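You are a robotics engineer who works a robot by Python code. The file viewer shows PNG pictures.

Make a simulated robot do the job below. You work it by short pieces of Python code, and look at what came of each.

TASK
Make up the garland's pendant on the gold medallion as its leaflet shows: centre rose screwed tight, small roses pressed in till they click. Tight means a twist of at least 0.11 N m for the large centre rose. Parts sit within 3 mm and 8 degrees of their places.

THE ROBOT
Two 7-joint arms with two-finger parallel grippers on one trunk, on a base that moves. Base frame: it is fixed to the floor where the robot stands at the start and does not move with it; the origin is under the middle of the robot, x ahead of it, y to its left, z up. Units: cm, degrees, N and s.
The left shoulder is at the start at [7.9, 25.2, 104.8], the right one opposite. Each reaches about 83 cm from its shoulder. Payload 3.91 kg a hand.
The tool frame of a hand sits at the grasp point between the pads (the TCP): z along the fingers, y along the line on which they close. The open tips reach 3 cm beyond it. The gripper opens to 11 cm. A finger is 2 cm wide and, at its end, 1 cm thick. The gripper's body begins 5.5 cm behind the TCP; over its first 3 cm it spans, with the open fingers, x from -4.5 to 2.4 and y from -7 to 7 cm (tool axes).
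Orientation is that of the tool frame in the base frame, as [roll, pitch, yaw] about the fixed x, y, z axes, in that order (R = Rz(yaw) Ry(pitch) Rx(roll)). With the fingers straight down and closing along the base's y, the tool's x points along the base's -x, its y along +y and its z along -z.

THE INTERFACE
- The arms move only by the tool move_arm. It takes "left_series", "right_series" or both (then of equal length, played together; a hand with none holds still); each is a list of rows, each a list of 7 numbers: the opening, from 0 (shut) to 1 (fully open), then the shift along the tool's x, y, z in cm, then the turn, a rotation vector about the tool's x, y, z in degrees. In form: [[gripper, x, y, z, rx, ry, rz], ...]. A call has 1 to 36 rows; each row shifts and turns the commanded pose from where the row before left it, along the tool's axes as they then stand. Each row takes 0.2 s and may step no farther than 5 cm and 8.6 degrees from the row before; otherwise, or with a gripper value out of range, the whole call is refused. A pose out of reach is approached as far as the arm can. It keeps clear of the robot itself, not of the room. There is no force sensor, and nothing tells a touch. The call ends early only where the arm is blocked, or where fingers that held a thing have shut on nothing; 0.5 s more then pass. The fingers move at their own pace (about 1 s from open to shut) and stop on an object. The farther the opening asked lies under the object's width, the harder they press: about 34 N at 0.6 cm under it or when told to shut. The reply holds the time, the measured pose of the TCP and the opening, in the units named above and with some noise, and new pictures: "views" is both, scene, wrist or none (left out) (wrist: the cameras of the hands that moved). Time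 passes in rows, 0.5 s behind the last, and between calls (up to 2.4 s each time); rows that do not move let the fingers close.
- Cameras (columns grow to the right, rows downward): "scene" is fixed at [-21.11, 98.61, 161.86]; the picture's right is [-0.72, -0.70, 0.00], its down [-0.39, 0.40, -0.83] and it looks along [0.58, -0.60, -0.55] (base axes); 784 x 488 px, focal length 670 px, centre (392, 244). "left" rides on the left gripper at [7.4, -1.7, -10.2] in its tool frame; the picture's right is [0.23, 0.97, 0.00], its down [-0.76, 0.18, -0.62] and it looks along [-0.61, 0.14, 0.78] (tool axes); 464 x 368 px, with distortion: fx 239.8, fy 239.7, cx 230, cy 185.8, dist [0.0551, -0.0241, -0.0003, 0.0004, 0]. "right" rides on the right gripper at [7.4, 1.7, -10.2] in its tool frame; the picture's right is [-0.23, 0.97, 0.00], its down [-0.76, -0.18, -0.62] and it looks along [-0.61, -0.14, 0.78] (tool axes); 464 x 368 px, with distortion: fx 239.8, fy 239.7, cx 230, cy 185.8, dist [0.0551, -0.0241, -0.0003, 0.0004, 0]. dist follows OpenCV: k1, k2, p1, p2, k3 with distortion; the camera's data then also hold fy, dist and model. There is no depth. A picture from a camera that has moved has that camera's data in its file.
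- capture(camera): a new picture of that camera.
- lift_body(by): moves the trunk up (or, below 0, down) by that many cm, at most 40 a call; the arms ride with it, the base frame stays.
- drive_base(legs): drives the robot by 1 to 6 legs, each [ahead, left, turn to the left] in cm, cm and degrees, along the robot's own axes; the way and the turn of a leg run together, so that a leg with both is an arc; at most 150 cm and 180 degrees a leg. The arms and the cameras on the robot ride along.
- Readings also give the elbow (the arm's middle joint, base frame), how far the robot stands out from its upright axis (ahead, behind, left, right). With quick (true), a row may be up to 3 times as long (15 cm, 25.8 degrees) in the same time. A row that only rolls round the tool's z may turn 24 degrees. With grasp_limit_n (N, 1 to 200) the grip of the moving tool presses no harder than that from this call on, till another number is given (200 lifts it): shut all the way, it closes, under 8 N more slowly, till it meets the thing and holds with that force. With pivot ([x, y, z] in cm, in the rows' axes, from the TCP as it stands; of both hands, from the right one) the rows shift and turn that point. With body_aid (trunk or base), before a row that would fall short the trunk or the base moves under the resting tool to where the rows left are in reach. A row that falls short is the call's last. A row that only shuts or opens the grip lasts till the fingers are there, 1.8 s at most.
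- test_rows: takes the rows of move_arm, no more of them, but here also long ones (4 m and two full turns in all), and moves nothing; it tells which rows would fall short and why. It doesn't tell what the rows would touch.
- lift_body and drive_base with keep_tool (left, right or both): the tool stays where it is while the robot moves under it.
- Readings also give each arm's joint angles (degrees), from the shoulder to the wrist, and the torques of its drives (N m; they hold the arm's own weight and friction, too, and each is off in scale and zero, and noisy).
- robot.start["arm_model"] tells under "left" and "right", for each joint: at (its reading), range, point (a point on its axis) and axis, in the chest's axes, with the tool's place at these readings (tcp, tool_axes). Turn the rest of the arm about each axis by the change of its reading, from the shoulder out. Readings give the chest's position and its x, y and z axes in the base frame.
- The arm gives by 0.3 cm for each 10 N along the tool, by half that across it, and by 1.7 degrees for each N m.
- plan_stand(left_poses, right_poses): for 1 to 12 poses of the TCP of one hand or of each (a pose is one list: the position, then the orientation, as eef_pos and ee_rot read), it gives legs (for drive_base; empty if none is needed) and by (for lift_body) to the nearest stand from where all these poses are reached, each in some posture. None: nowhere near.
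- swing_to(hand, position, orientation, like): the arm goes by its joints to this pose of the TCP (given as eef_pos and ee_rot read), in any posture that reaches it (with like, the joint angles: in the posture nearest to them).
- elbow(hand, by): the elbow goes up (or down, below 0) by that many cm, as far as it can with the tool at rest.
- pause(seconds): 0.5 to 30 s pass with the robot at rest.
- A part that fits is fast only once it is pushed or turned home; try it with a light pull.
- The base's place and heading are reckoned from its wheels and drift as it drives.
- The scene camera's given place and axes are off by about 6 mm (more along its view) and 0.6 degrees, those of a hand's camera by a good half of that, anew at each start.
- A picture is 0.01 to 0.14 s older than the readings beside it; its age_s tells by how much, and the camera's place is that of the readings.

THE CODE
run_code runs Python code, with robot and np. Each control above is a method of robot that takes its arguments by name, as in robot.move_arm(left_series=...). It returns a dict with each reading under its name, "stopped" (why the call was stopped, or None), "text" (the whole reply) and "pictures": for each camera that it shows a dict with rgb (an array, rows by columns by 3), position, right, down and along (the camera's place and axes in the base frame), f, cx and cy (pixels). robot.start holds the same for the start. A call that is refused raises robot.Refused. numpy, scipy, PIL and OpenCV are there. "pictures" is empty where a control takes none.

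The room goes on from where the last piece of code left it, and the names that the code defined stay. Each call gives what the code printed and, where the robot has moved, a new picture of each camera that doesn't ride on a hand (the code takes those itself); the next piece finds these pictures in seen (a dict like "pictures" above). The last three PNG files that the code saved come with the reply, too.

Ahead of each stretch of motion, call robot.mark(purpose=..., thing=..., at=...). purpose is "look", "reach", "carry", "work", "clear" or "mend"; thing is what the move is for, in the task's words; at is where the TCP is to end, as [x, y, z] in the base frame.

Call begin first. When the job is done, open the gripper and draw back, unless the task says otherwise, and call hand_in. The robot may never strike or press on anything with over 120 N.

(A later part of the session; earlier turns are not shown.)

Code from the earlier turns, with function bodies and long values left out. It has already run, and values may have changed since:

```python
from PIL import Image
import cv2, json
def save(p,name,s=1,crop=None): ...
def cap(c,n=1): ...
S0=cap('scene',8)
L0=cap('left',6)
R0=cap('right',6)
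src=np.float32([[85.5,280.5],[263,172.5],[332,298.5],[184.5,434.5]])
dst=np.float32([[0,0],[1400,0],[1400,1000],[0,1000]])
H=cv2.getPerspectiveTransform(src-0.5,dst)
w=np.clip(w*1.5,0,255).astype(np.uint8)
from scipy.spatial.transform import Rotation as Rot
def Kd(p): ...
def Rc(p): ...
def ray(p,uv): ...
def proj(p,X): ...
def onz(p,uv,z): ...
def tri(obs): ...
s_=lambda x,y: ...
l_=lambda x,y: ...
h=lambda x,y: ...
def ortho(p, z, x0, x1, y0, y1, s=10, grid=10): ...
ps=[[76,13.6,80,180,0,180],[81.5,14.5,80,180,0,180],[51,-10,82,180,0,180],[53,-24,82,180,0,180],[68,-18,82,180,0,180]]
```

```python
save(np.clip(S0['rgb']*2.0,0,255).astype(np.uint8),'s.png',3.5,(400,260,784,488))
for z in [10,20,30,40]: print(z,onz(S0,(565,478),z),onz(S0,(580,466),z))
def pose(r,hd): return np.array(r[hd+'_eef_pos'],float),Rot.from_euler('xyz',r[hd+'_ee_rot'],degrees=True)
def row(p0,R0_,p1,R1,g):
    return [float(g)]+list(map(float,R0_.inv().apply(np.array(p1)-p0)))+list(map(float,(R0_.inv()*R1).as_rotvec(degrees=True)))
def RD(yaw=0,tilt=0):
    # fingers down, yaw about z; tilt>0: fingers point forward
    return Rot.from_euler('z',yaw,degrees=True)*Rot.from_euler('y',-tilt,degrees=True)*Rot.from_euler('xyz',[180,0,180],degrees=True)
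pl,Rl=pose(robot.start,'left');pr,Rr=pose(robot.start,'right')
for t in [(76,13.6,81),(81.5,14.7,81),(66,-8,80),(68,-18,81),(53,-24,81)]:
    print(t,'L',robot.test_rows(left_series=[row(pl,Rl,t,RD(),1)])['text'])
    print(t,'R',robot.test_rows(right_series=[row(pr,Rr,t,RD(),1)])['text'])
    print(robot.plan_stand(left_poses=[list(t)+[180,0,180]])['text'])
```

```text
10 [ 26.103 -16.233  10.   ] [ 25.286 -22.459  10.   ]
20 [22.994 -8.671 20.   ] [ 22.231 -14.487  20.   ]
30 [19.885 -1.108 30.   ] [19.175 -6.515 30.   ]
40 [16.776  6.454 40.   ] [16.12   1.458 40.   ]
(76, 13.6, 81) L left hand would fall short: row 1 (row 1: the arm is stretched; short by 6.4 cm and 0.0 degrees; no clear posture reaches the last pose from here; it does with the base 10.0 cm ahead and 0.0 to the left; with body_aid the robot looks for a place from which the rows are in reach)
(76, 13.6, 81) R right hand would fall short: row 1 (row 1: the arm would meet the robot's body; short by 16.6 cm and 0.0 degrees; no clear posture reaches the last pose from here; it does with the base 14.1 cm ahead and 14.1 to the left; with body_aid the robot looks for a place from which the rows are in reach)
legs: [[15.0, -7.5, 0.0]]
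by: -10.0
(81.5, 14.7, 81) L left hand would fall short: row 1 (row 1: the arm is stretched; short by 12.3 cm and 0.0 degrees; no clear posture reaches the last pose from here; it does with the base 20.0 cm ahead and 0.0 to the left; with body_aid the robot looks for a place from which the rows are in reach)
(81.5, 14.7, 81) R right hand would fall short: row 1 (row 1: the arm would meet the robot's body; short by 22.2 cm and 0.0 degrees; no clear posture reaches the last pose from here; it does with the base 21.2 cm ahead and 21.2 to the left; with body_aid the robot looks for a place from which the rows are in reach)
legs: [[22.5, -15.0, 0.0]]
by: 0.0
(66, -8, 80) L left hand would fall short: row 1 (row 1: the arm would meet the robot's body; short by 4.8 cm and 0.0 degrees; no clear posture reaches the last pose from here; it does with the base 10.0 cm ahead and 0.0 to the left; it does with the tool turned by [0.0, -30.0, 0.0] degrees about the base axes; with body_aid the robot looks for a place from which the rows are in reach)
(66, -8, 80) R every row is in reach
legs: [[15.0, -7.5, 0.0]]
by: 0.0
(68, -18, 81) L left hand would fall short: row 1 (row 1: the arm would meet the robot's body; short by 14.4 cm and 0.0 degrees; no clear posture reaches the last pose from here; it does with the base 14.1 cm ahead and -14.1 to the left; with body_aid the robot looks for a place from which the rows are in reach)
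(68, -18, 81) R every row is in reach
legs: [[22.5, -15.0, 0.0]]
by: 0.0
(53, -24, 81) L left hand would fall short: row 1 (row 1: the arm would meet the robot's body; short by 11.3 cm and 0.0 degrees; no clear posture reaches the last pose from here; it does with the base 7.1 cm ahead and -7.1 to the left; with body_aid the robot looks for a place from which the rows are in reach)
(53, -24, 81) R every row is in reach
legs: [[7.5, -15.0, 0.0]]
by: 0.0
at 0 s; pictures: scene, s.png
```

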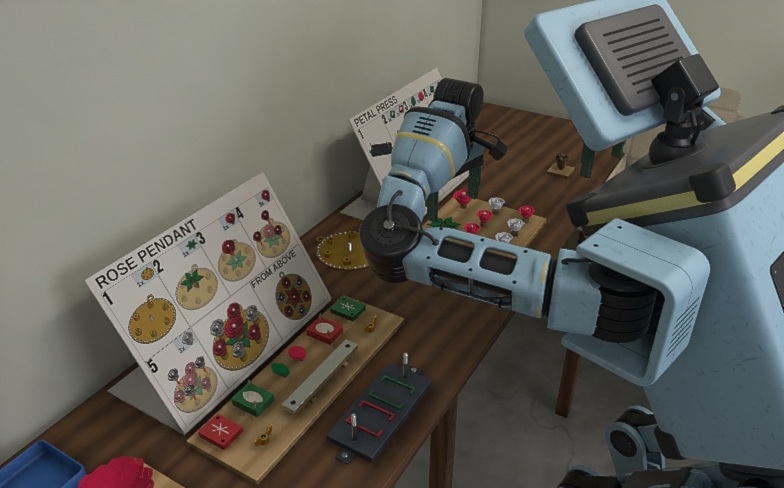

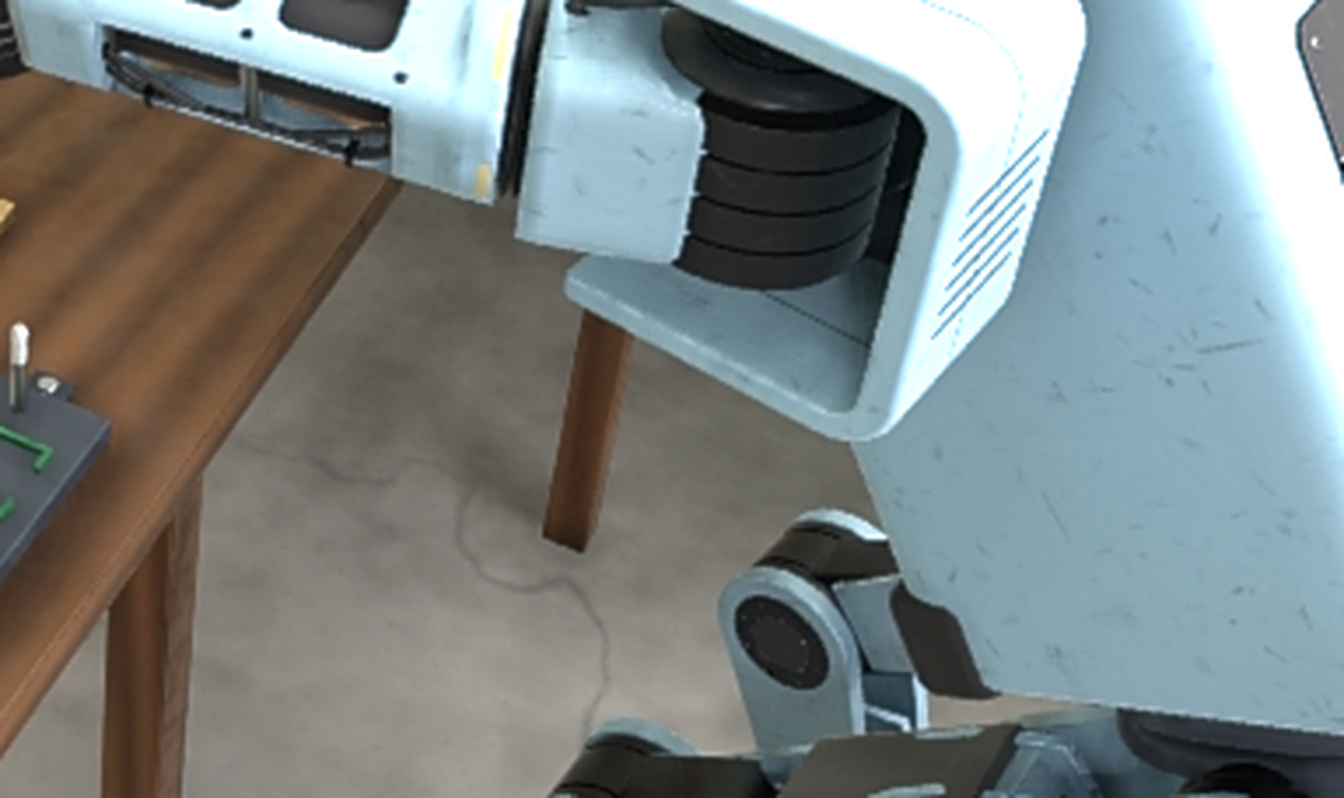

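```python
for z in [30,40,50,55,60]: print(z,onz(S0,(578,466),z),onz(S0,(640,407),z),onz(S0,(624,443),z))
print('leaflet top', [onz(S0,(263,172.5),z) for z in (98,100,102,104)])
print('leaflet2 top', [onz(S0,(349,119.5),z) for z in (98,100,102,104)])
print('leg',onz(R0,h(779,50),0),onz(R0,h(804,37),0),onz(R0,h(781,79),0))
C=np.array([76.2,13.6])
def sock(a,z=82,C=C,r=5.4): return np.array([C[0]+r*np.cos(np.radians(a)),C[1]+r*np.sin(np.radians(a)),z])
def teststand(bx,by,th,hand,lst):
    Rb=Rot.from_euler('z',th,degrees=True)
    p,R=pose(robot.start,hand);rows=[]
    for t,Rt in lst:
        t2=Rb.inv().apply(np.array(t,float)-[bx,by,0]);R2=Rb.inv()*Rt
        rows.append(row(p,R,t2,R2,0.5));p,R=t2,R2
    return robot.test_rows(**{hand+'_series':rows})['text']
lst=[((66,-8.4,88),RD(12)),((66,-8.4,79.5),RD(12)),((76,13.6,85),RD(12)),((67.6,-17.8,82),RD(60)),((76,13.6,86),RD(110)),((76,13.6,81),RD(12)),((76,13.6,81),RD(-80)),((58,-8.5,82),RD(12)),(sock(12,87),RD(12)),(sock(12,81),RD(12)),((53,-23.7,82),RD(12)),(sock(72,86),RD(72)),((50.3,-10.4,82),RD(12)),(sock(312,86),RD(-48))]
for st in [(8,5,20),(10,5,20),(10,0,25),(8,5,25),(6,10,25),(5,12,20),(6,5,30),(4,10,30),(12,0,20)]:
    print(st,teststand(*st,'right',lst))
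    print('   ',teststand(*st,'left',[((62,20,84),RD(-20,35)),((69,18,79),RD(-25,40))]))
```

```text
30 [19.515 -6.183 30.   ] [ 17.843 -33.7    30.   ] [ 15.061 -20.058  30.   ]
40 [16.434  1.764 40.   ] [ 14.889 -23.666  40.   ] [ 12.318 -11.058  40.   ]
50 [13.353  9.711 50.   ] [ 11.935 -13.632  50.   ] [ 9.575 -2.059 50.   ]
55 [11.813 13.685 55.   ] [10.458 -8.615 55.   ] [ 8.203  2.441 55.   ]
60 [10.272 17.659 60.   ] [ 8.98  -3.598 60.   ] [ 6.832  6.941 60.   ]
leaflet top [array([83.528, 29.301, 98.   ]), array([ 80.251,  31.472, 100.   ]), array([ 76.974,  33.642, 102.   ]), array([ 73.697,  35.813, 104.   ])]
leaflet2 top [array([91.008, -1.531, 98.   ]), array([ 87.496,   1.605, 100.   ]), array([ 83.985,   4.741, 102.   ]), array([ 80.474,   7.878, 104.   ])]
leg [41.697 14.789  0.   ] [40.946 18.517  0.   ] [45.61  15.056  0.   ]
(8, 5, 20) right hand would fall short: row 4, 5, 6, 9, 10, 12, 13 (row 4: joint 7 at its end (1 is at the shoulder); short by 6.2 cm and 9.0 degrees; another posture of the arm reaches the last pose; with body_aid the robot looks for a place from which the rows are in reach)
    every row is in reach
(10, 5, 20) right hand would fall short: row 4, 5, 6, 12, 13 (row 4: joint 7 at its end (1 is at the shoulder); short by 4.3 cm and 8.0 degrees; another posture of the arm reaches the last pose; with body_aid the robot looks for a place from which the rows are in reach)
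    every row is in reach
(10, 0, 25) right hand would fall short: row 4, 5, 6, 12, 13 (row 4: joint 7 at its end (1 is at the shoulder); short by 1.9 cm and 3.0 degrees; another posture of the arm reaches the last pose; with body_aid the robot looks for a place from which the rows are in reach)
    every row is in reach
(8, 5, 25) right hand would fall short: row 4, 5, 6, 12, 13 (row 4: joint 7 at its end (1 is at the shoulder); short by 5.7 cm and 9.0 degrees; another posture of the arm reaches the last pose; with body_aid the robot looks for a place from which the rows are in reach)
    every row is in reach
(6, 10, 25) right hand would fall short: row 4, 5, 6, 12, 13 (row 4: joint 7 at its end (1 is at the shoulder); short by 9.1 cm and 15.0 degrees; another posture of the arm reaches the last pose; with body_aid the robot looks for a place from which the rows are in reach)
    every row is in reach
(5, 12, 20) right hand would fall short: row 4, 5, 6, 9, 10, 12, 13 (row 4: joint 7 at its end (1 is at the shoulder); short by 11.9 cm and 18.0 degrees; another posture of the arm reaches the last pose; with body_aid the robot looks for a place from which the rows are in reach)
    every row is in reach
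(6, 5, 30) right hand would fall short: row 4, 5, 6, 12, 13 (row 4: joint 7 at its end (1 is at the shoulder); short by 6.8 cm and 10.0 degrees; another posture of the arm reaches the last pose; with body_aid the robot looks for a place from which the rows are in reach)
    every row is in reach
(4, 10, 30) right hand would fall short: row 4, 5, 6, 12, 13 (row 4: joint 7 at its end (1 is at the shoulder); short by 10.5 cm and 16.0 degrees; another posture of the arm reaches the last pose; with body_aid the robot looks for a place from which the rows are in reach)
    left hand would fall short: row 2 (row 2: the arm would meet the robot's body; short by 2.0 cm and 2.0 degrees; no clear posture reaches the last pose from here; it does with the base 10.0 cm ahead and 0.0 to the left; it does with the tool turned by [-4.0, -13.0, 7.0] degrees about the base axes; with body_aid the robot looks for a place from which the rows are in reach)
(12, 0, 20) right hand would fall short: row 4, 5, 6, 10, 12, 13 (row 4: joint 7 at its end (1 is at the shoulder); short by 1.0 cm and 2.0 degrees; another posture of the arm reaches the last pose; with body_aid the robot looks for a place from which the rows are in reach)
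    every row is in reach
at 0 s; pictures: scene
```

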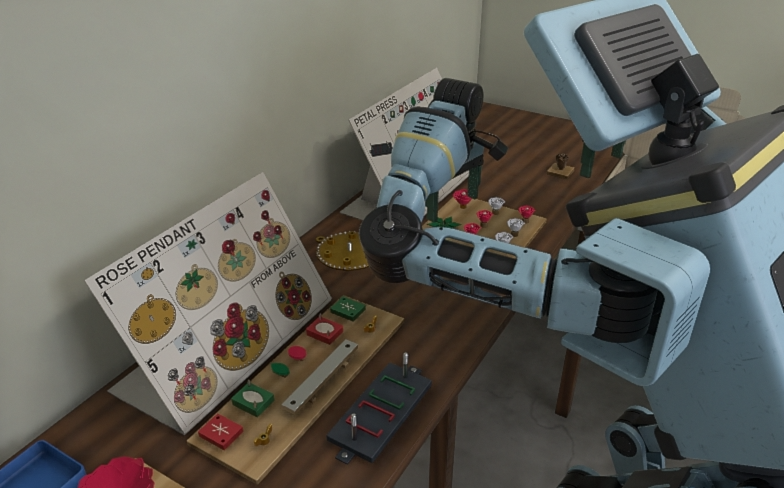

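```python
tray={'w1':(50.3,-10.4),'w2':(51.7,-17.0),'r3':(53.2,-23.7),'r1':(58.2,-8.5),'r2':(59.6,-15.2),'w3':(60.9,-21.9)}
lst=[((66,-8.4,88),RD(12)),((66,-8.4,79.5),RD(12)),((76,13.6,85),RD(12)),((67.6,-17.8,82),RD(35)),((76,13.6,86),RD(35)),((76,13.6,81),RD(-30)),((76,13.6,81),RD(-100)),((58,-8.5,82),RD(12)),(sock(12,87),RD(12)),(sock(12,81),RD(12)),((53,-23.7,82),RD(35)),(sock(72,87),RD(35)),((50.3,-10.4,88),RD(12)),((50.3,-10.4,81),RD(12)),(sock(312,86),RD(-20)),((51.7,-17,81),RD(12)),((51.7,-17,88),RD(35))]
for st in [(10,0,25),(10,0,22),(12,0,22),(10,3,22),(11,2,22),(9,2,25)]:
    print(st,teststand(*st,'right',lst))
    print('   ',teststand(*st,'left',[((62,20,84),RD(-20,35)),((68,17.5,78),RD(-25,42))]))
```

```text
Traceback (most recent call last):
  File "code7", line 5, in <module>
    print(st,teststand(*st,'right',lst))
             ~~~~~~~~~^^^^^^^^^^^^^^^^^
  File "code6", line 14, in teststand
    return robot.test_rows(**{hand+'_series':rows})['text']
           ~~~~~~~~~~~~~~~^^^^^^^^^^^^^^^^^^^^^^^^^
Refused: row 16 goes too far
at 0 s; pictures: scene
```

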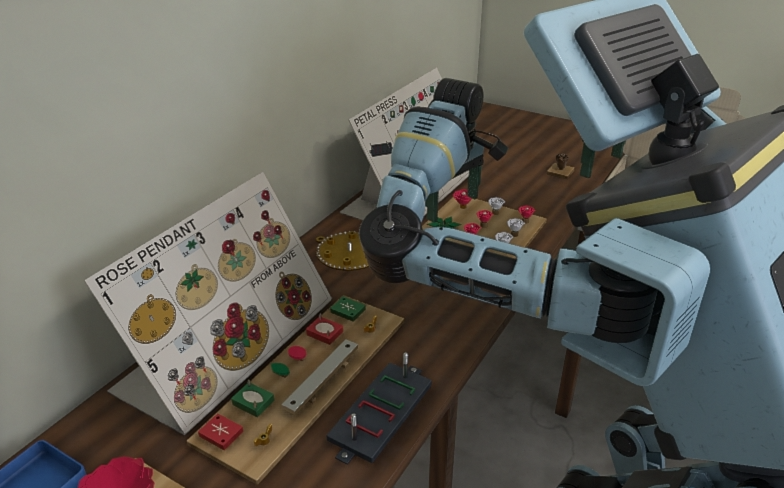

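```python
for st in [(10,0,25),(10,0,22),(12,0,22),(10,3,22),(11,2,22),(9,2,25),(12,0,25)]:
    print(st,teststand(*st,'right',lst[:10]))
    print('   ',teststand(*st,'right',lst[10:]))
    print('   ',teststand(*st,'left',[((62,20,84),RD(-20,35)),((68,17.5,78),RD(-25,42))]))
```

```text
(10, 0, 25) every row is in reach
    right hand would fall short: row 1, 2, 3, 4, 6, 7 (row 1: joint 4 at its end (1 is at the shoulder); short by 20.3 cm and 6.0 degrees; the last pose is in reach with the trunk moved by 10.0 cm; with body_aid the robot looks for a place from which the rows are in reach)
    every row is in reach
(10, 0, 22) right hand would fall short: row 9, 10 (row 9: the arm is stretched; short by 0.9 cm and 0.0 degrees; the last pose is in reach with the trunk moved by -5.0 cm; with body_aid the robot looks for a place from which the rows are in reach)
    right hand would fall short: row 1, 7 (row 1: joint 4 at its end (1 is at the shoulder); short by 17.2 cm and 7.0 degrees; the last pose is in reach with the trunk moved by 5.0 cm; with body_aid the robot looks for a place from which the rows are in reach)
    every row is in reach
(12, 0, 22) every row is in reach
    right hand would fall short: row 1, 2, 3, 4, 6, 7 (row 1: joint 4 at its end (1 is at the shoulder); short by 19.2 cm and 7.0 degrees; the last pose is in reach with the trunk moved by 10.0 cm; with body_aid the robot looks for a place from which the rows are in reach)
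    every row is in reach
(10, 3, 22) every row is in reach
    right hand would fall short: row 1, 3, 4, 7 (row 1: joint 4 at its end (1 is at the shoulder); short by 20.1 cm and 7.0 degrees; the last pose is in reach with the trunk moved by 5.0 cm; with body_aid the robot looks for a place from which the rows are in reach)
    every row is in reach
(11, 2, 22) every row is in reach
    right hand would fall short: row 1, 2, 3, 4, 6, 7 (row 1: joint 4 at its end (1 is at the shoulder); short by 20.0 cm and 7.0 degrees; the last pose is in reach with the trunk moved by 10.0 cm; with body_aid the robot looks for a place from which the rows are in reach)
    every row is in reach
(9, 2, 25) every row is in reach
    right hand would fall short: row 1, 3, 4, 7 (row 1: joint 4 at its end (1 is at the shoulder); short by 21.2 cm and 6.0 degrees; the last pose is in reach with the trunk moved by 5.0 cm; with body_aid the robot looks for a place from which the rows are in reach)
    every row is in reach
(12, 0, 25) every row is in reach
    right hand would fall short: row 1, 2, 3, 4, 6, 7 (row 1: joint 4 at its end (1 is at the shoulder); short by 21.3 cm and 7.0 degrees; the last pose is in reach with the trunk moved by -15.0 cm; with body_aid the robot looks for a place from which the rows are in reach)
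    every row is in reach
at 0 s; pictures: scene
```

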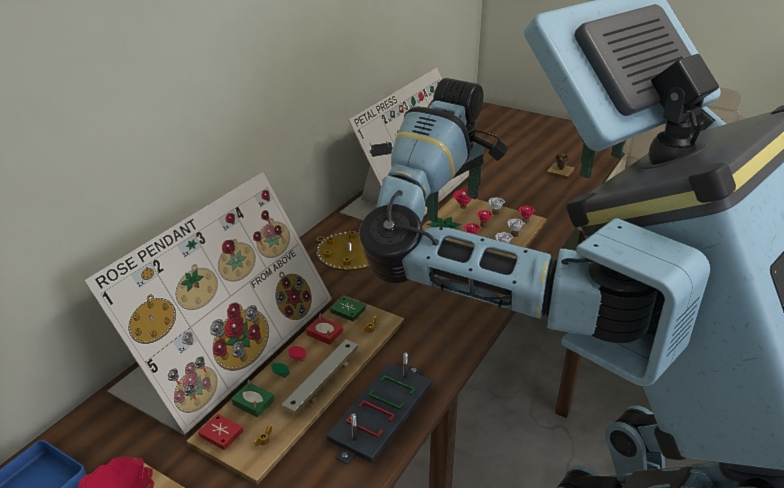

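```python
lst2=[((66,-8.4,88),RD(12)),((53,-23.7,85),RD(30)),((53,-23.7,81),RD(30)),(sock(72,86),RD(35)),((50.3,-10.4,86),RD(12)),((50.3,-10.4,81),RD(12)),(sock(312,86),RD(-20)),((51.7,-17,81),RD(12)),((51.7,-17,86),RD(35))]
for st in [(8,12,20),(8,10,20),(8,14,20),(9,13,17),(7,10,22),(6,10,25)]:
    print(st,teststand(*st,'right',lst[:10]))
    print('   ',teststand(*st,'right',lst2))
    print('   ',teststand(*st,'left',[((62,20,84),RD(-20,35)),((68,17.5,78),RD(-25,42))]))
```

```text
(8, 12, 20) every row is in reach
    every row is in reach
    every row is in reach
(8, 10, 20) every row is in reach
    every row is in reach
    every row is in reach
(8, 14, 20) right hand would fall short: row 4 (row 4: joint 7 at its end (1 is at the shoulder); short by 1.2 cm and 1.0 degrees; another posture of the arm reaches the last pose; with body_aid the robot looks for a place from which the rows are in reach)
    every row is in reach
    every row is in reach
(9, 13, 17) every row is in reach
    every row is in reach
    every row is in reach
(7, 10, 22) every row is in reach
    every row is in reach
    every row is in reach
(6, 10, 25) every row is in reach
    every row is in reach
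    every row is in reach
at 0 s; pictures: scene
```

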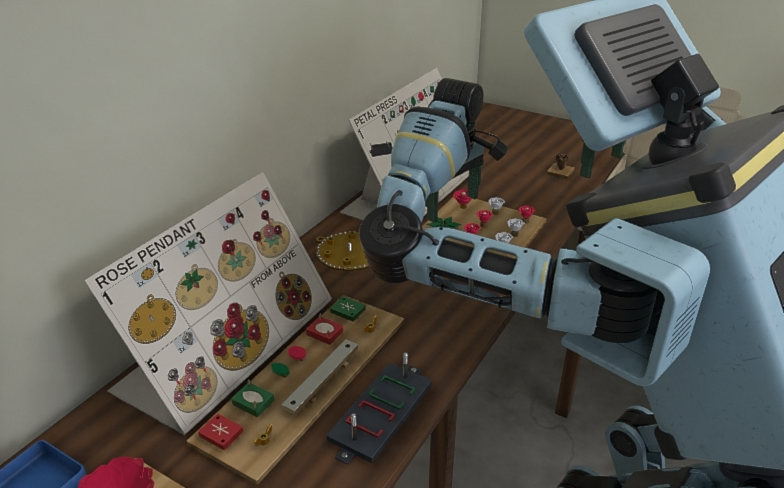

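```python
robot.mark(purpose='reach',thing='green leaf star (step up to the table)',at=[44.5,8.4,104.5])
r=robot.drive_base(legs=[[9.6,9.7,21]])
print(r['text']); last=r
S1=cap('scene',8); L1=cap('left',6); R1=cap('right',6)
save(S1,'s.png',5,(300,160,570,300));save(L1,'l.png',2.5);save(R1,'r.png',2.5)
```

```text
t: 1.9
left_eef_pos: [48.67, 39.31, 100.1]
left_ee_rot: [180.0, 0.1, -159.7]
left_grip_width: 11.0
left_joint angles: [122.6, 27.1, -64.1, 102.0, 95.2, -115.2, 75.9]
left_joint torques: [14.04, -0.11, 11.24, -1.04, -0.24, 0.08, -0.21]
left_elbow: [30.81, 60.34, 105.98]
right_eef_pos: [43.7, 8.21, 104.6]
right_ee_rot: [-179.9, -0.1, -159.8]
right_grip_width: 10.99
right_joint angles: [128.5, 35.9, -55.2, 129.5, -60.3, 115.2, -78.2]
right_joint torques: [14.37, -0.76, 5.24, -2.05, -0.01, -0.12, 0.14]
right_elbow: [55.96, -16.39, 109.31]
trunk travel left (down, up): [-30.9, 20.5]
robot x, y, heading: [7.07, 11.34, 20.4]
stands out: [53.0, 31.4, 45.3, 50.3]
chest position: [13.23, 13.74, 105.8]
chest axes: [[0.7859, 0.2894, -0.5465], [-0.3458, 0.9383, -0.0003], [0.5127, 0.1892, 0.8375]]
at 2 s; pictures: scene, s.png, l.png, r.png
```

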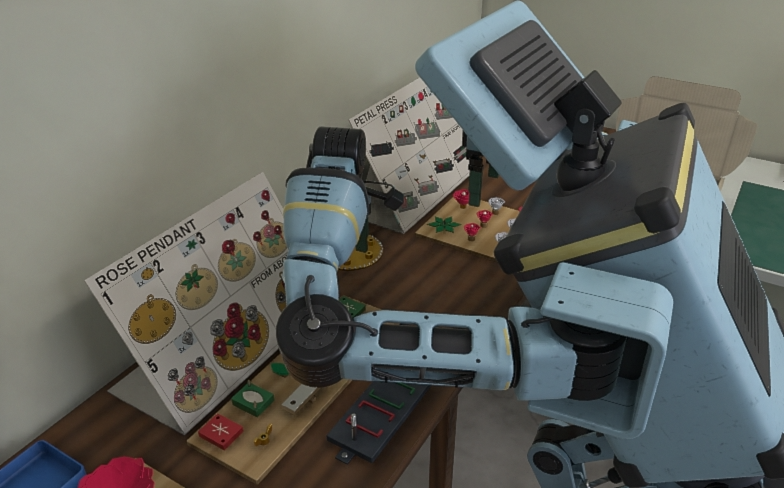

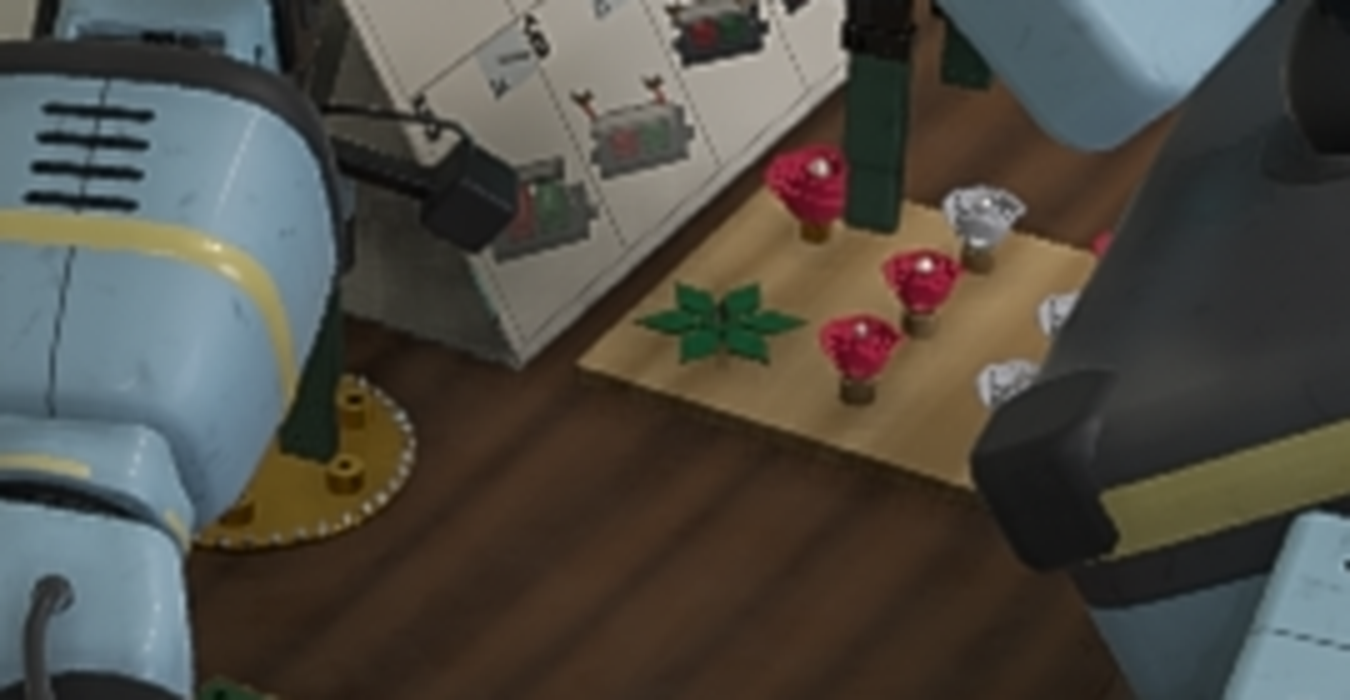

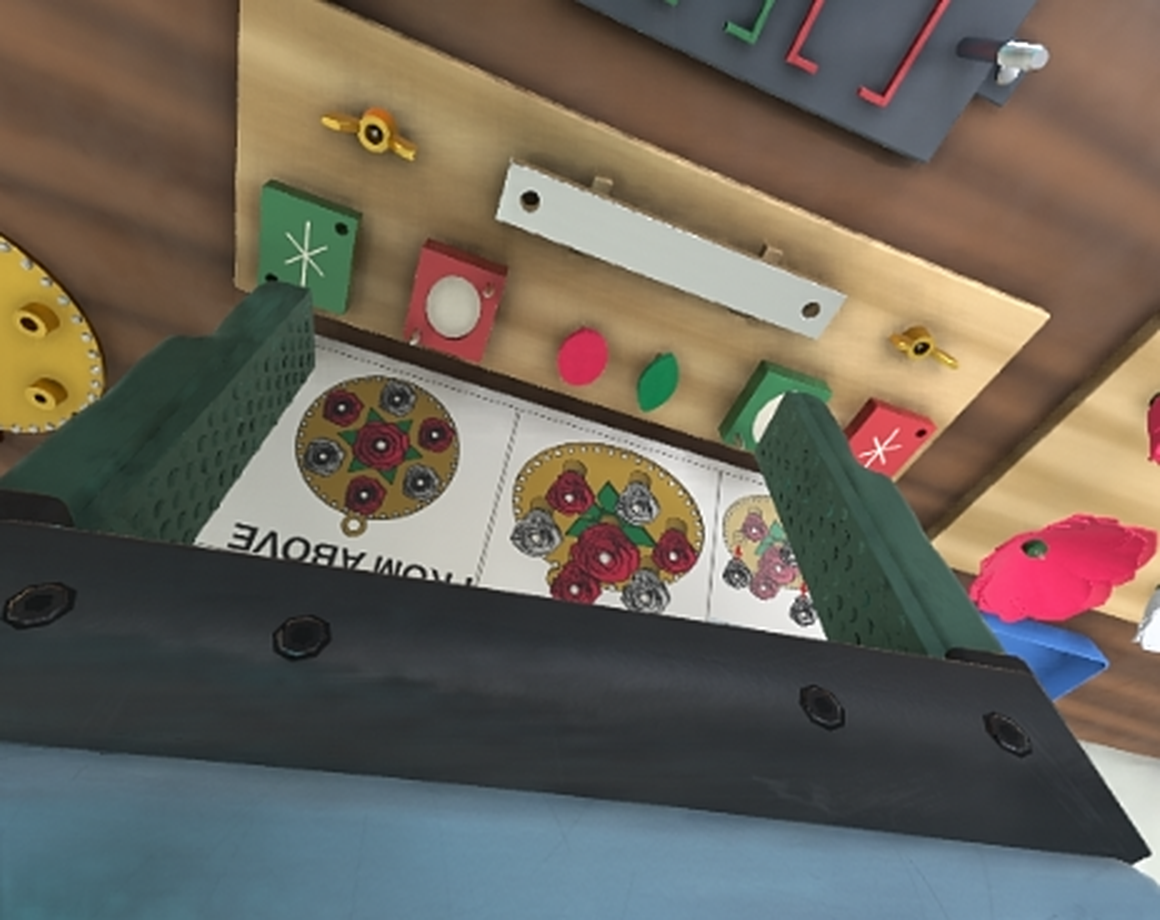

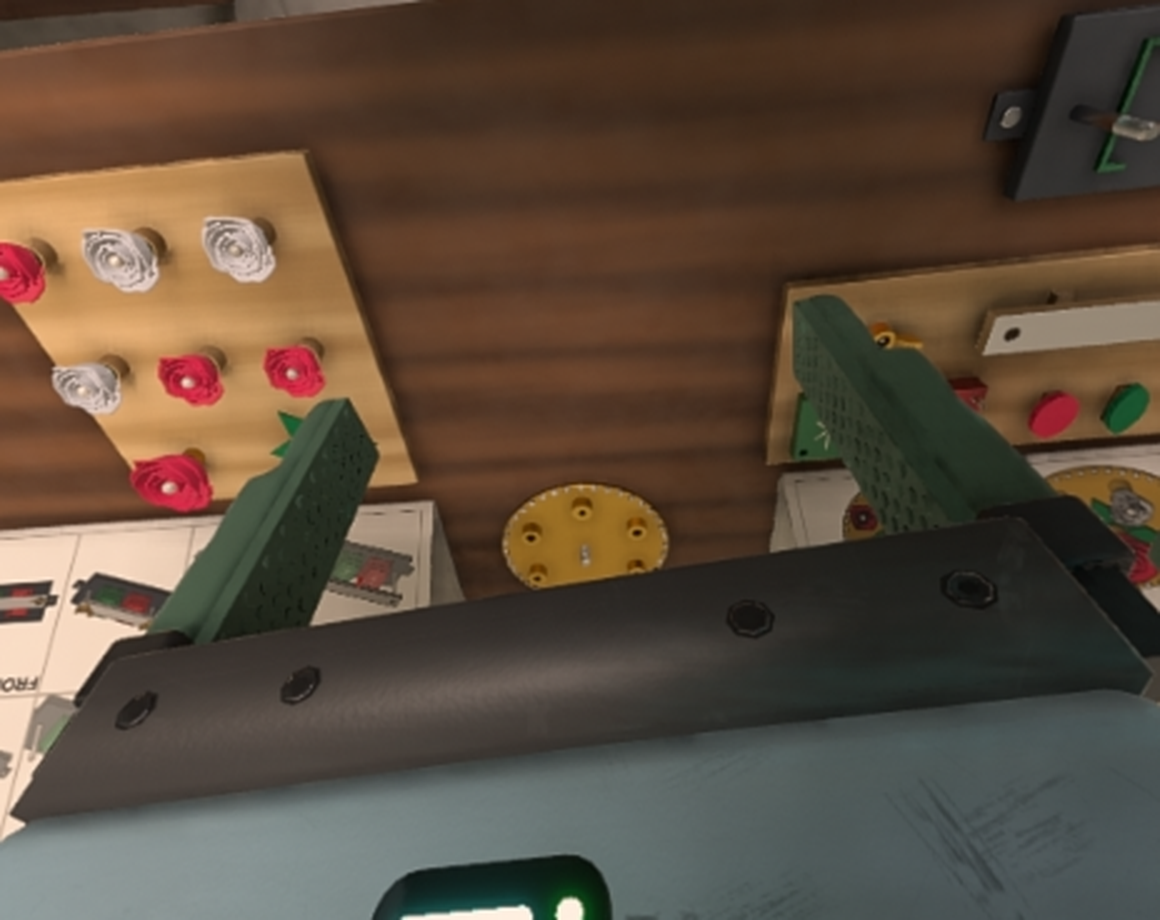

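```python
r=robot.capture(camera='right');print(r.keys())
ps=[robot.capture(camera='right')['pictures']['right'] for _ in range(8)]
print(np.array([np.r_[p['position'],p['along']*57.3] for p in ps]))
save(S1,'s.png',16,(420,205,475,245))
save(np.rot90(L1['rgb'][130:260,90:320],2),'l.png',6)
save(R1,'r.png',7,(0,50,180,220))
for n,uv in dict(w1=(236,250),w2=(114,260),r3=(4,273),r1=(291,372),r2=(187,383),w3=(82,391),big=(170,488)).items(): print(n,onz(R1,h(*uv),80))
for uv in [(637,322),(678,284),(758,285),(806,322),(768,363),(682,363),(722,300)]: print(onz(S1,s_(*uv),77))
```

```text
dict_keys(['stopped', 'text', 'taken', 'pictures'])
[[ 36.35    7.39  114.72   35.446   4.372 -44.803]
 [ 36.35    7.39  114.72   35.446   4.372 -44.803]
 [ 36.35    7.39  114.72   35.446   4.372 -44.803]
 [ 36.35    7.39  114.72   35.446   4.372 -44.803]
 [ 36.35    7.39  114.72   35.446   4.372 -44.803]
 [ 36.35    7.39  114.72   35.446   4.372 -44.803]
 [ 36.35    7.39  114.72   35.446   4.372 -44.803]
 [ 36.35    7.39  114.72   35.446   4.372 -44.803]]
w1 [ 50.73  -10.252  80.   ]
w2 [ 52.25  -17.188  80.   ]
r3 [ 53.87  -23.657  80.   ]
r1 [58.441 -8.577 80.   ]
r2 [ 60.168 -15.387  80.   ]
w3 [ 61.684 -22.278  80.   ]
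big [ 69.812 -19.102  80.   ]
[68.02  -4.829 77.   ]
[68.927 -8.84  77.   ]
[ 66.076 -11.492  77.   ]
[ 62.231 -10.481  77.   ]
[61.188 -6.41  77.   ]
[64.079 -3.588 77.   ]
[66.42  -9.204 77.   ]
at 2 s; pictures: s.png, l.png, r.png
```

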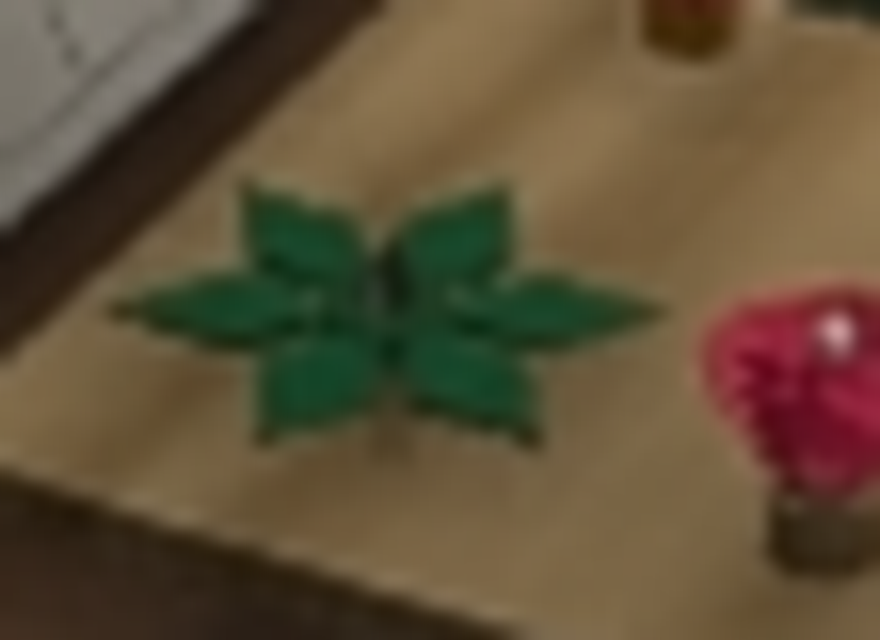

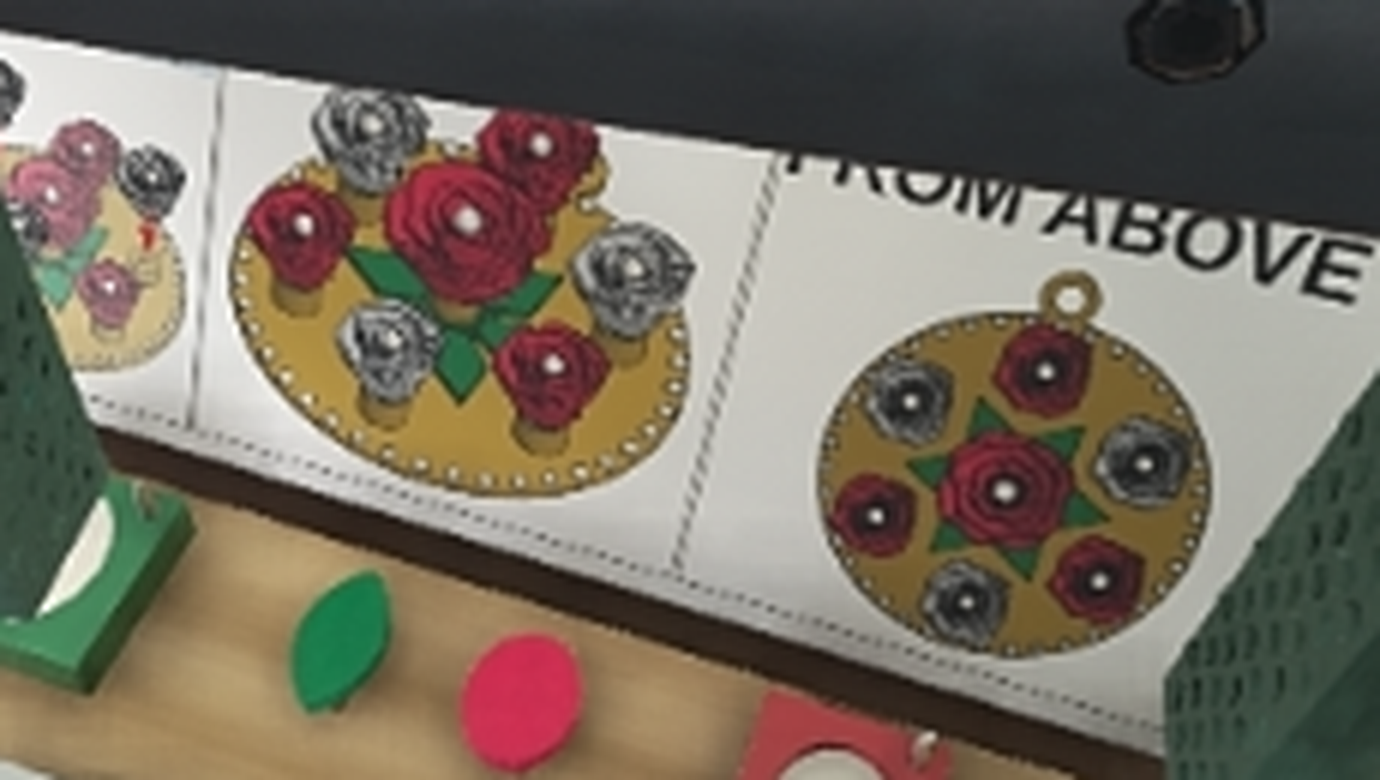

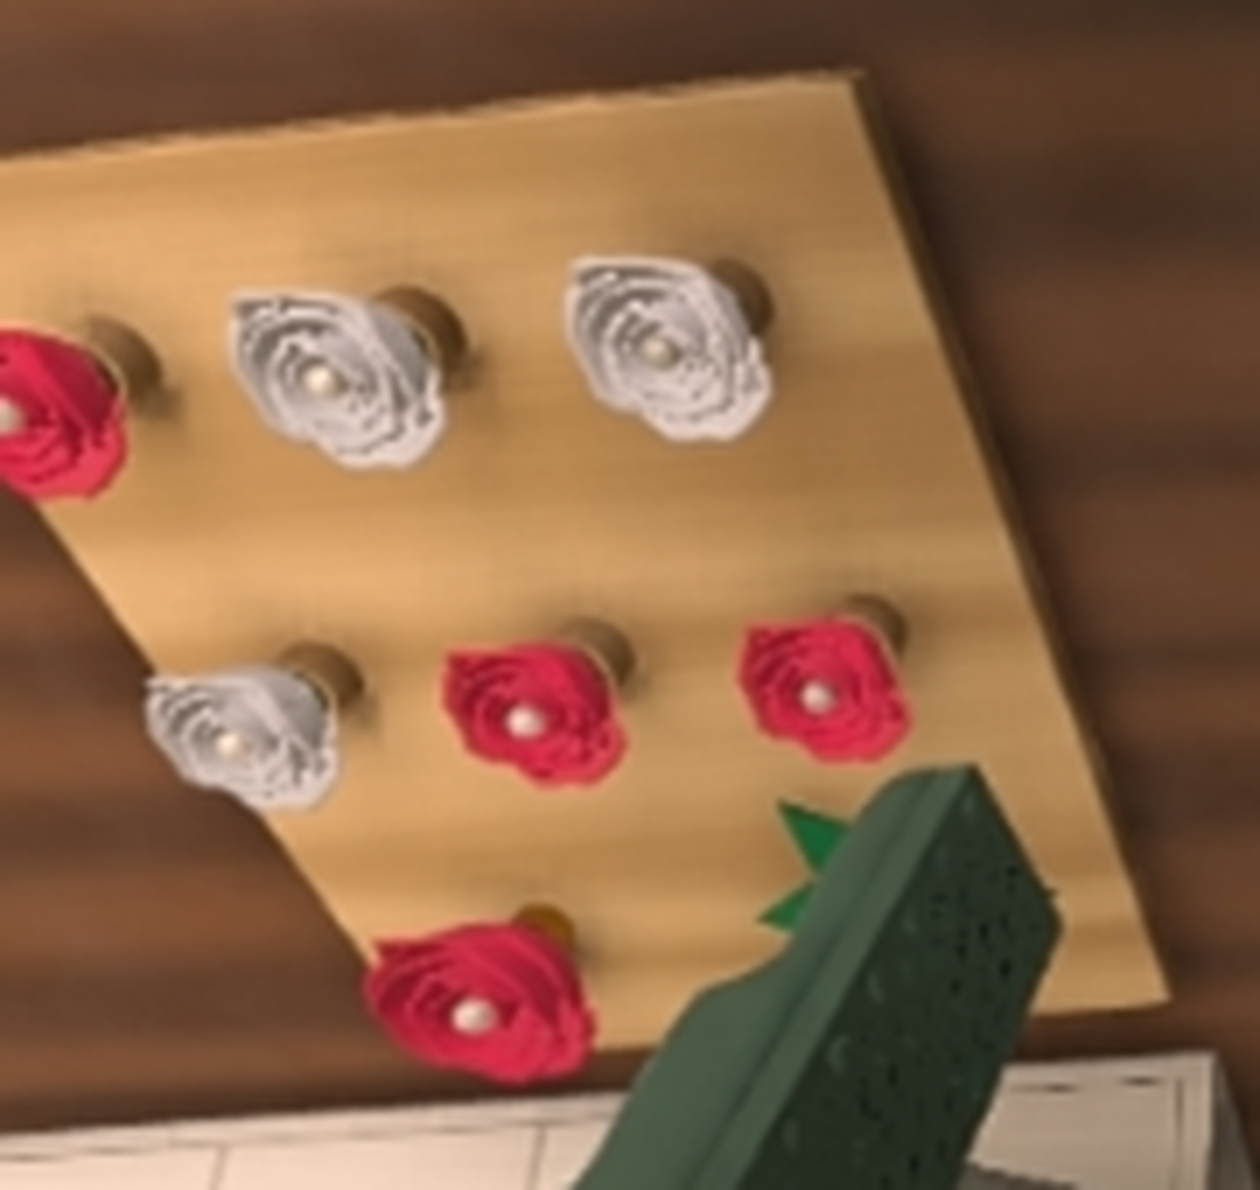

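```python
from scipy.spatial.transform import Slerp
from scipy.interpolate import BSpline
cmd={hd:list(pose(last,hd))+[1.0] for hd in ['left','right']}
LOG=[]
def curve(pts):
    pts=np.array(pts,float)
    if len(pts)==2: return np.linspace(pts[0],pts[1],200)
    k=2;n=len(pts);t=np.r_[[0]*k,np.linspace(0,1,n-k+1),[1]*k]
    return BSpline(t,pts,k)(np.linspace(0,1,400))
def plan(start,p1,R1=None,g=None,via=(),n=None,v=3.5,w=7.0,gs=(0,1),rs=(0,1),ease=True):
    p0,R0_,g0=start
    R1=R0_ if R1 is None else R1; g=g0 if g is None else g
    c=curve([p0]+list(via)+[p1]);s=np.r_[0,np.cumsum(np.linalg.norm(np.diff(c,axis=0),axis=1))]
    ang=np.degrees((R0_.inv()*R1).magnitude())/(rs[1]-rs[0])
    k=1.34 if ease else 1
    if n is None: n=max(1,int(np.ceil(k*max(s[-1]/v,ang/w))))
    sl=Slerp([0,1],Rot.concatenate([R0_,R1]));out=[]
    for i in range(1,n+1):
        t=i/n;a=.25
        u=t if not ease else (t*t/(2*a*(1-a)) if t<a else (1-(1-t)**2/(2*a*(1-a)) if t>1-a else (t-a/2)/(1-a)))
        p=np.array([np.interp(u*s[-1],s,c[:,j]) for j in range(3)]) if s[-1]>1e-9 else np.array(p1,float)
        out.append([p,sl(np.clip((u-rs[0])/(rs[1]-rs[0]),0,1)),g0+(g-g0)*np.clip((t-gs[0])/(gs[1]-gs[0]),0,1)])
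    return out
def torows(hd,path):
    p,R,_=cmd[hd];rows=[]
    for q,Q,g in path: rows.append(row(p,R,q,Q,g));p,R=np.array(q,float),Q
    return rows
def show(r,hds):
    for hd in hds:
        p,R=pose(r,hd)
        print(hd,'t',r['t'],'pos',p,'err',p-cmd[hd][0],'roterr',(R*cmd[hd][1].inv()).as_rotvec(degrees=True).round(2),'w',r[hd+'_grip_width'])
        print('   q',r[hd+'_joint angles'],'tau',r[hd+'_joint torques'],'chest',r['chest position'],'base',r['robot x, y, heading'])
    if r['stopped']: print('STOPPED',r['stopped'],r['text'])
def run(right=None,left=None,quiet=False,**kw):
    global last
    ps={k:list(v) for k,v in dict(right=right,left=left).items() if v}
    n=max(map(len,ps.values()))
    for k in ps: ps[k]+= [ps[k][-1]]*(n-len(ps[k]))
    r=robot.move_arm(**{k+'_series':torows(k,v) for k,v in ps.items()},**kw)
    for k in ps: cmd[k]=[np.array(ps[k][-1][0],float),ps[k][-1][1],ps[k][-1][2]]
    last=r;LOG.append((r,{k:list(v) for k,v in cmd.items()}))
    if not quiet or r['stopped']: show(r,ps)
    return r
def test(**ps): return robot.test_rows(**{k+'_series':torows(k,v) for k,v in ps.items()})['text']
pr_=plan(cmd['right'],[65.5,-8,86],RD(-17),0.8,via=[[62,-5.5,94]],n=13)
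pl_=plan(cmd['left'],[58,21,82.5],RD(-22,35),1.0,via=[[52,25,90]],n=13)
print(test(right=pr_,left=pl_))
robot.mark(purpose='reach',thing='green leaf star',at=[65.7,-8,79.5])
r=run(right=pr_,left=pl_);print(r['text'])
L2=cap('left',6); R2=cap('right',6)
def view(p,name,s=2.5,crop=None):
    save(p,name,s,crop)
view(L2,'l.png');view(R2,'r.png')
```

```text
every row is in reach
right t 4.8 pos [65.68 -8.13 85.9 ] err [ 0.18 -0.13 -0.1 ] roterr [ 0.06  0.19 -0.1 ] w 8.78
   q [119.1, 69.8, -85.0, 108.7, -90.7, 91.6, -103.9] tau [14.26, 0.5, 8.16, 0.71, 0.08, -0.02, 0.3] chest [13.22, 13.74, 105.8] base [7.09, 11.37, 20.4]
left t 4.8 pos [57.89 20.7  82.25] err [-0.11 -0.3  -0.25] roterr [-0.11 -0.06  0.04] w 11.0
   q [114.4, 12.2, -92.8, 103.6, 52.1, -65.9, 56.4] tau [14.09, -1.68, 12.86, 0.54, -0.56, 0.35, -0.15] chest [13.22, 13.74, 105.8] base [7.09, 11.37, 20.4]
t: 4.8
left_eef_pos: [57.89, 20.7, 82.25]
left_ee_rot: [-179.9, 35.1, 158.1]
left_grip_width: 11.0
left_joint angles: [114.4, 12.2, -92.8, 103.6, 52.1, -65.9, 56.4]
left_joint torques: [14.09, -1.68, 12.86, 0.54, -0.56, 0.35, -0.15]
left_elbow: [35.11, 53.03, 99.73]
right_eef_pos: [65.68, -8.13, 85.9]
right_ee_rot: [180.0, -0.2, 162.9]
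right_grip_width: 8.78
right_joint angles: [119.1, 69.8, -85.0, 108.7, -90.7, 91.6, -103.9]
right_joint torques: [14.26, 0.5, 8.16, 0.71, 0.08, -0.02, 0.3]
right_elbow: [47.47, -33.01, 104.04]
left joints allow a turn about the tool's z of: [230.0, -170.0]
right joints allow a turn about the tool's z of: [270.0, -60.0]
trunk travel left (down, up): [-30.9, 20.5]
robot x, y, heading: [7.09, 11.37, 20.4]
stands out: [56.9, 31.4, 34.5, 62.3]
chest position: [13.22, 13.74, 105.8]
chest axes: [[0.7859, 0.2897, -0.5463], [-0.346, 0.9382, -0.0001], [0.5125, 0.1891, 0.8376]]
at 5 s; pictures: scene, l.png, r.png
```

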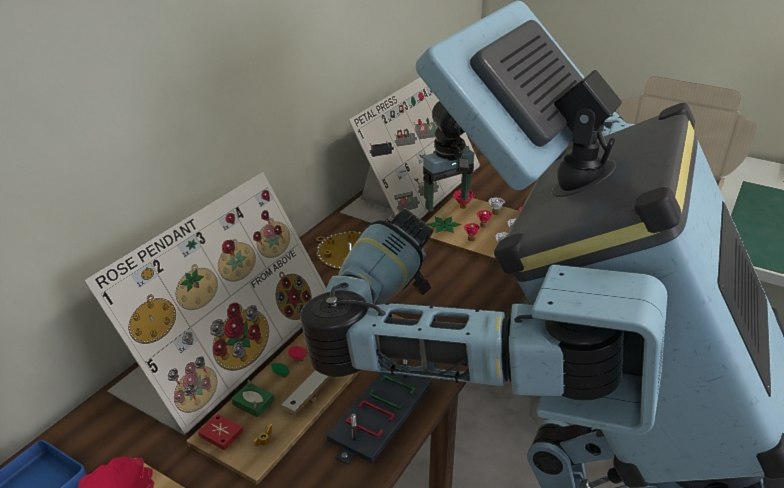

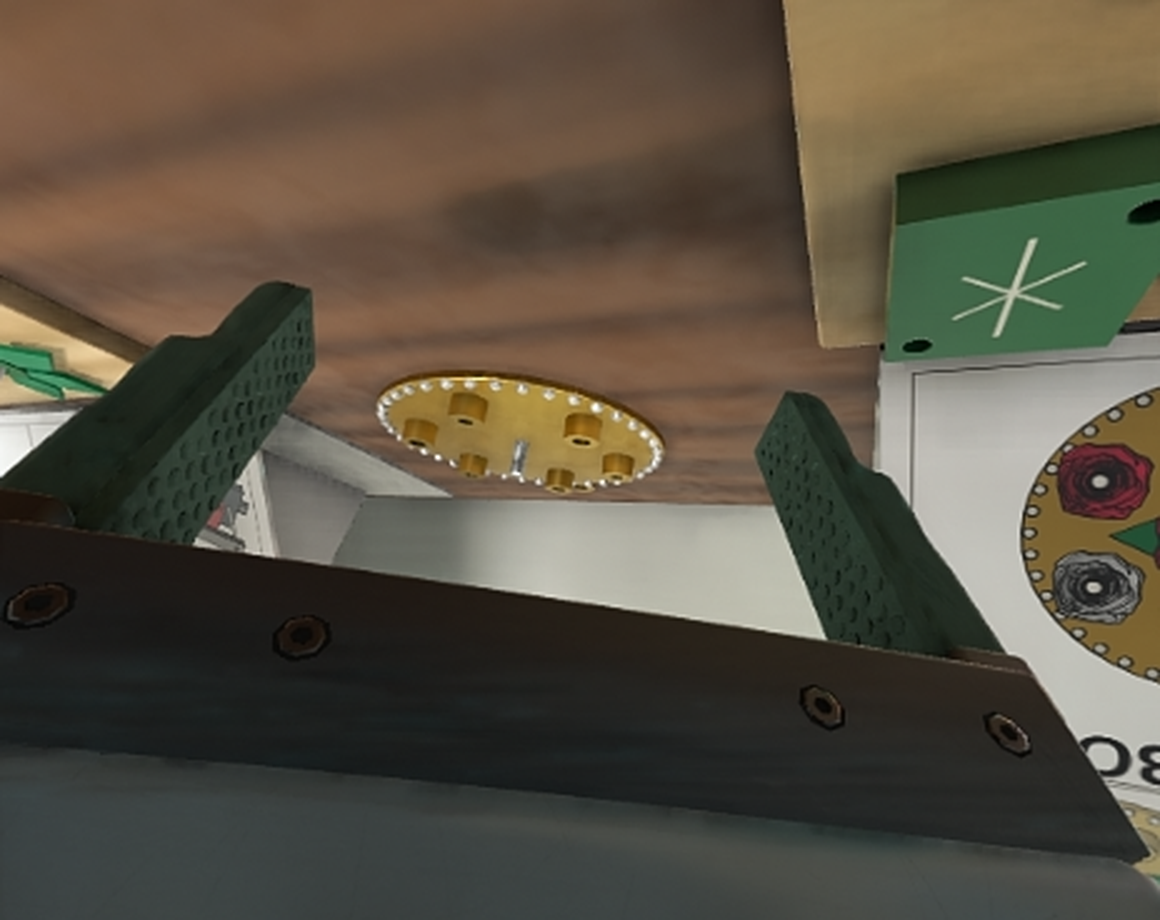

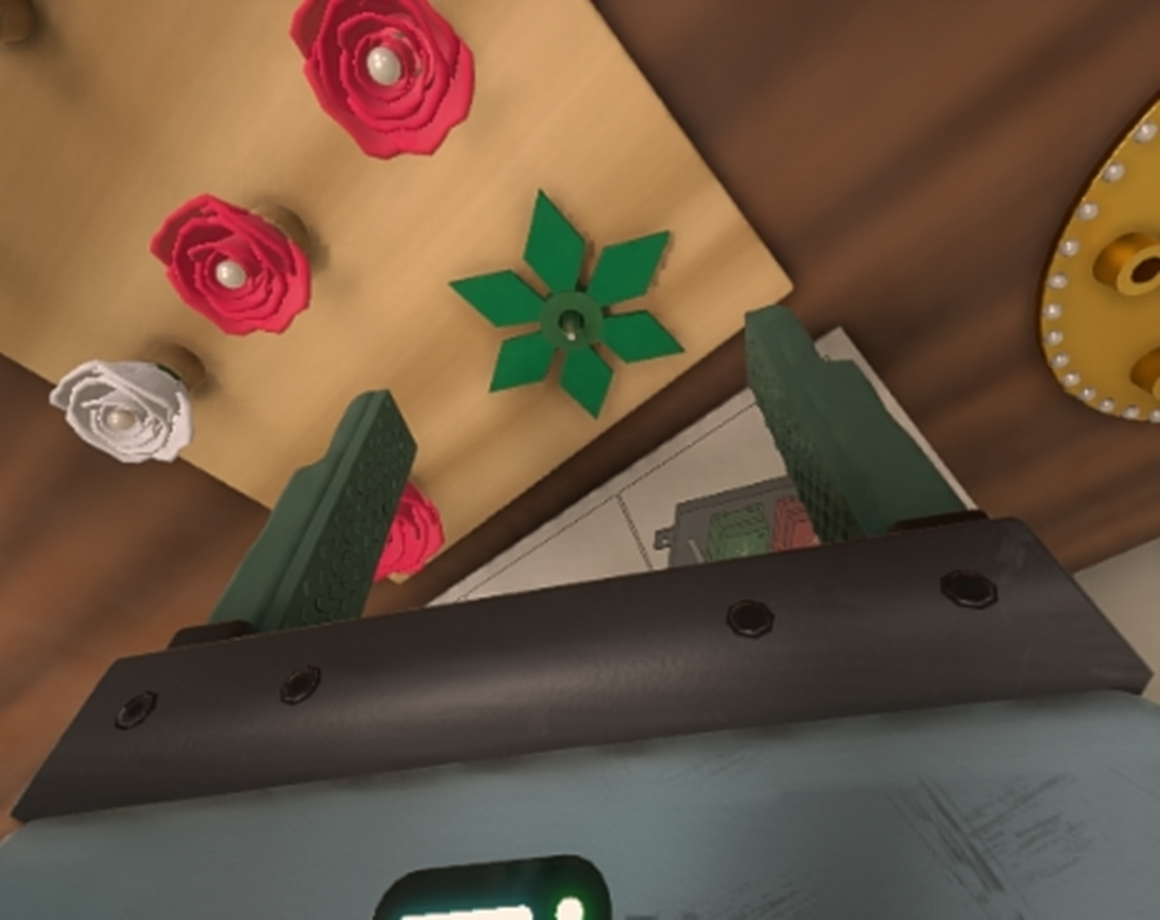

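```python
from PIL import ImageDraw
def zoom(p,crop,s,marks=(),gain=1,tick=5,lines=(),rot=False):
    rgb=p['rgb'] if isinstance(p,dict) else p
    crop=tuple(int(round(c)) for c in crop)
    im=Image.fromarray(np.clip(rgb*float(gain),0,255).astype(np.uint8)).crop(crop)
    im=im.resize((int(im.width*s),int(im.height*s)),Image.BICUBIC)
    W,H_=im.size
    if rot: im=im.rotate(180)
    d=ImageDraw.Draw(im)
    def T(u,v):
        x,y=(u-crop[0]+.5)*s,(v-crop[1]+.5)*s
        return (W-x,H_-y) if rot else (x,y)
    if tick:
        for u in range(crop[0],crop[2]):
            if u%tick==0:
                x=T(u,0)[0];d.line([(x,0),(x,6)],fill=(255,255,0))
                if u%(2*tick)==0:d.text((x+2,5),str(u),fill=(255,255,0))
        for v in range(crop[1],crop[3]):
            if v%tick==0:
                y=T(0,v)[1];d.line([(0,y),(6,y)],fill=(255,255,0))
                if v%(2*tick)==0:d.text((7,y-5),str(v),fill=(255,255,0))
    for m in marks:
        x,y=T(*m);d.line([(x-5,y),(x+5,y)],fill=(0,255,255));d.line([(x,y-5),(x,y+5)],fill=(0,255,255))
    for l in lines: d.line([T(*m) for m in l],fill=(0,255,255))
    return im
def sheet(ims,name,cols=4):
    w=max(i.width for i in ims);h_=max(i.height for i in ims);rows=-(-len(ims)//cols)
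    S=Image.new('RGB',(min(cols,len(ims))*(w+4),rows*(h_+4)))
    for k,i in enumerate(ims): S.paste(i,((k%cols)*(w+4),(k//cols)*(h_+4)))
    S.save(name)
p,R=pose(last,'right')
print('mount right',R.inv().apply(R2['position']-p),R.inv().as_matrix()@Rc(R2))
def fing(w,p,R): return [p+R.apply([[1,s*w/2,-2],[1,s*w/2,3],[-1,s*w/2,3],[-1,s*w/2,-2]]) for s in (1,-1)]
ls=[proj(R2,f) for f in fing(8.78,p,R)]
sheet([zoom(R2,(90,140,180,250),7,gain=2,lines=ls),zoom(R2,(285,110,375,220),7,gain=2,lines=ls)],'r.png')
zoom(R2,(170,65,285,175),9,gain=1.3).save('r2.png')
sheet([zoom(L2,(145,140,275,205),10,gain=1.3),zoom(L2,(0,105,130,170),10,gain=1.3)],'l.png',1)
```

```text
mount right [  7.411   1.801 -10.134] [[-0.225 -0.762 -0.607]
 [ 0.974 -0.176 -0.14 ]
 [-0.    -0.623  0.782]]
at 5 s; pictures: r.png, r2.png, l.png
```

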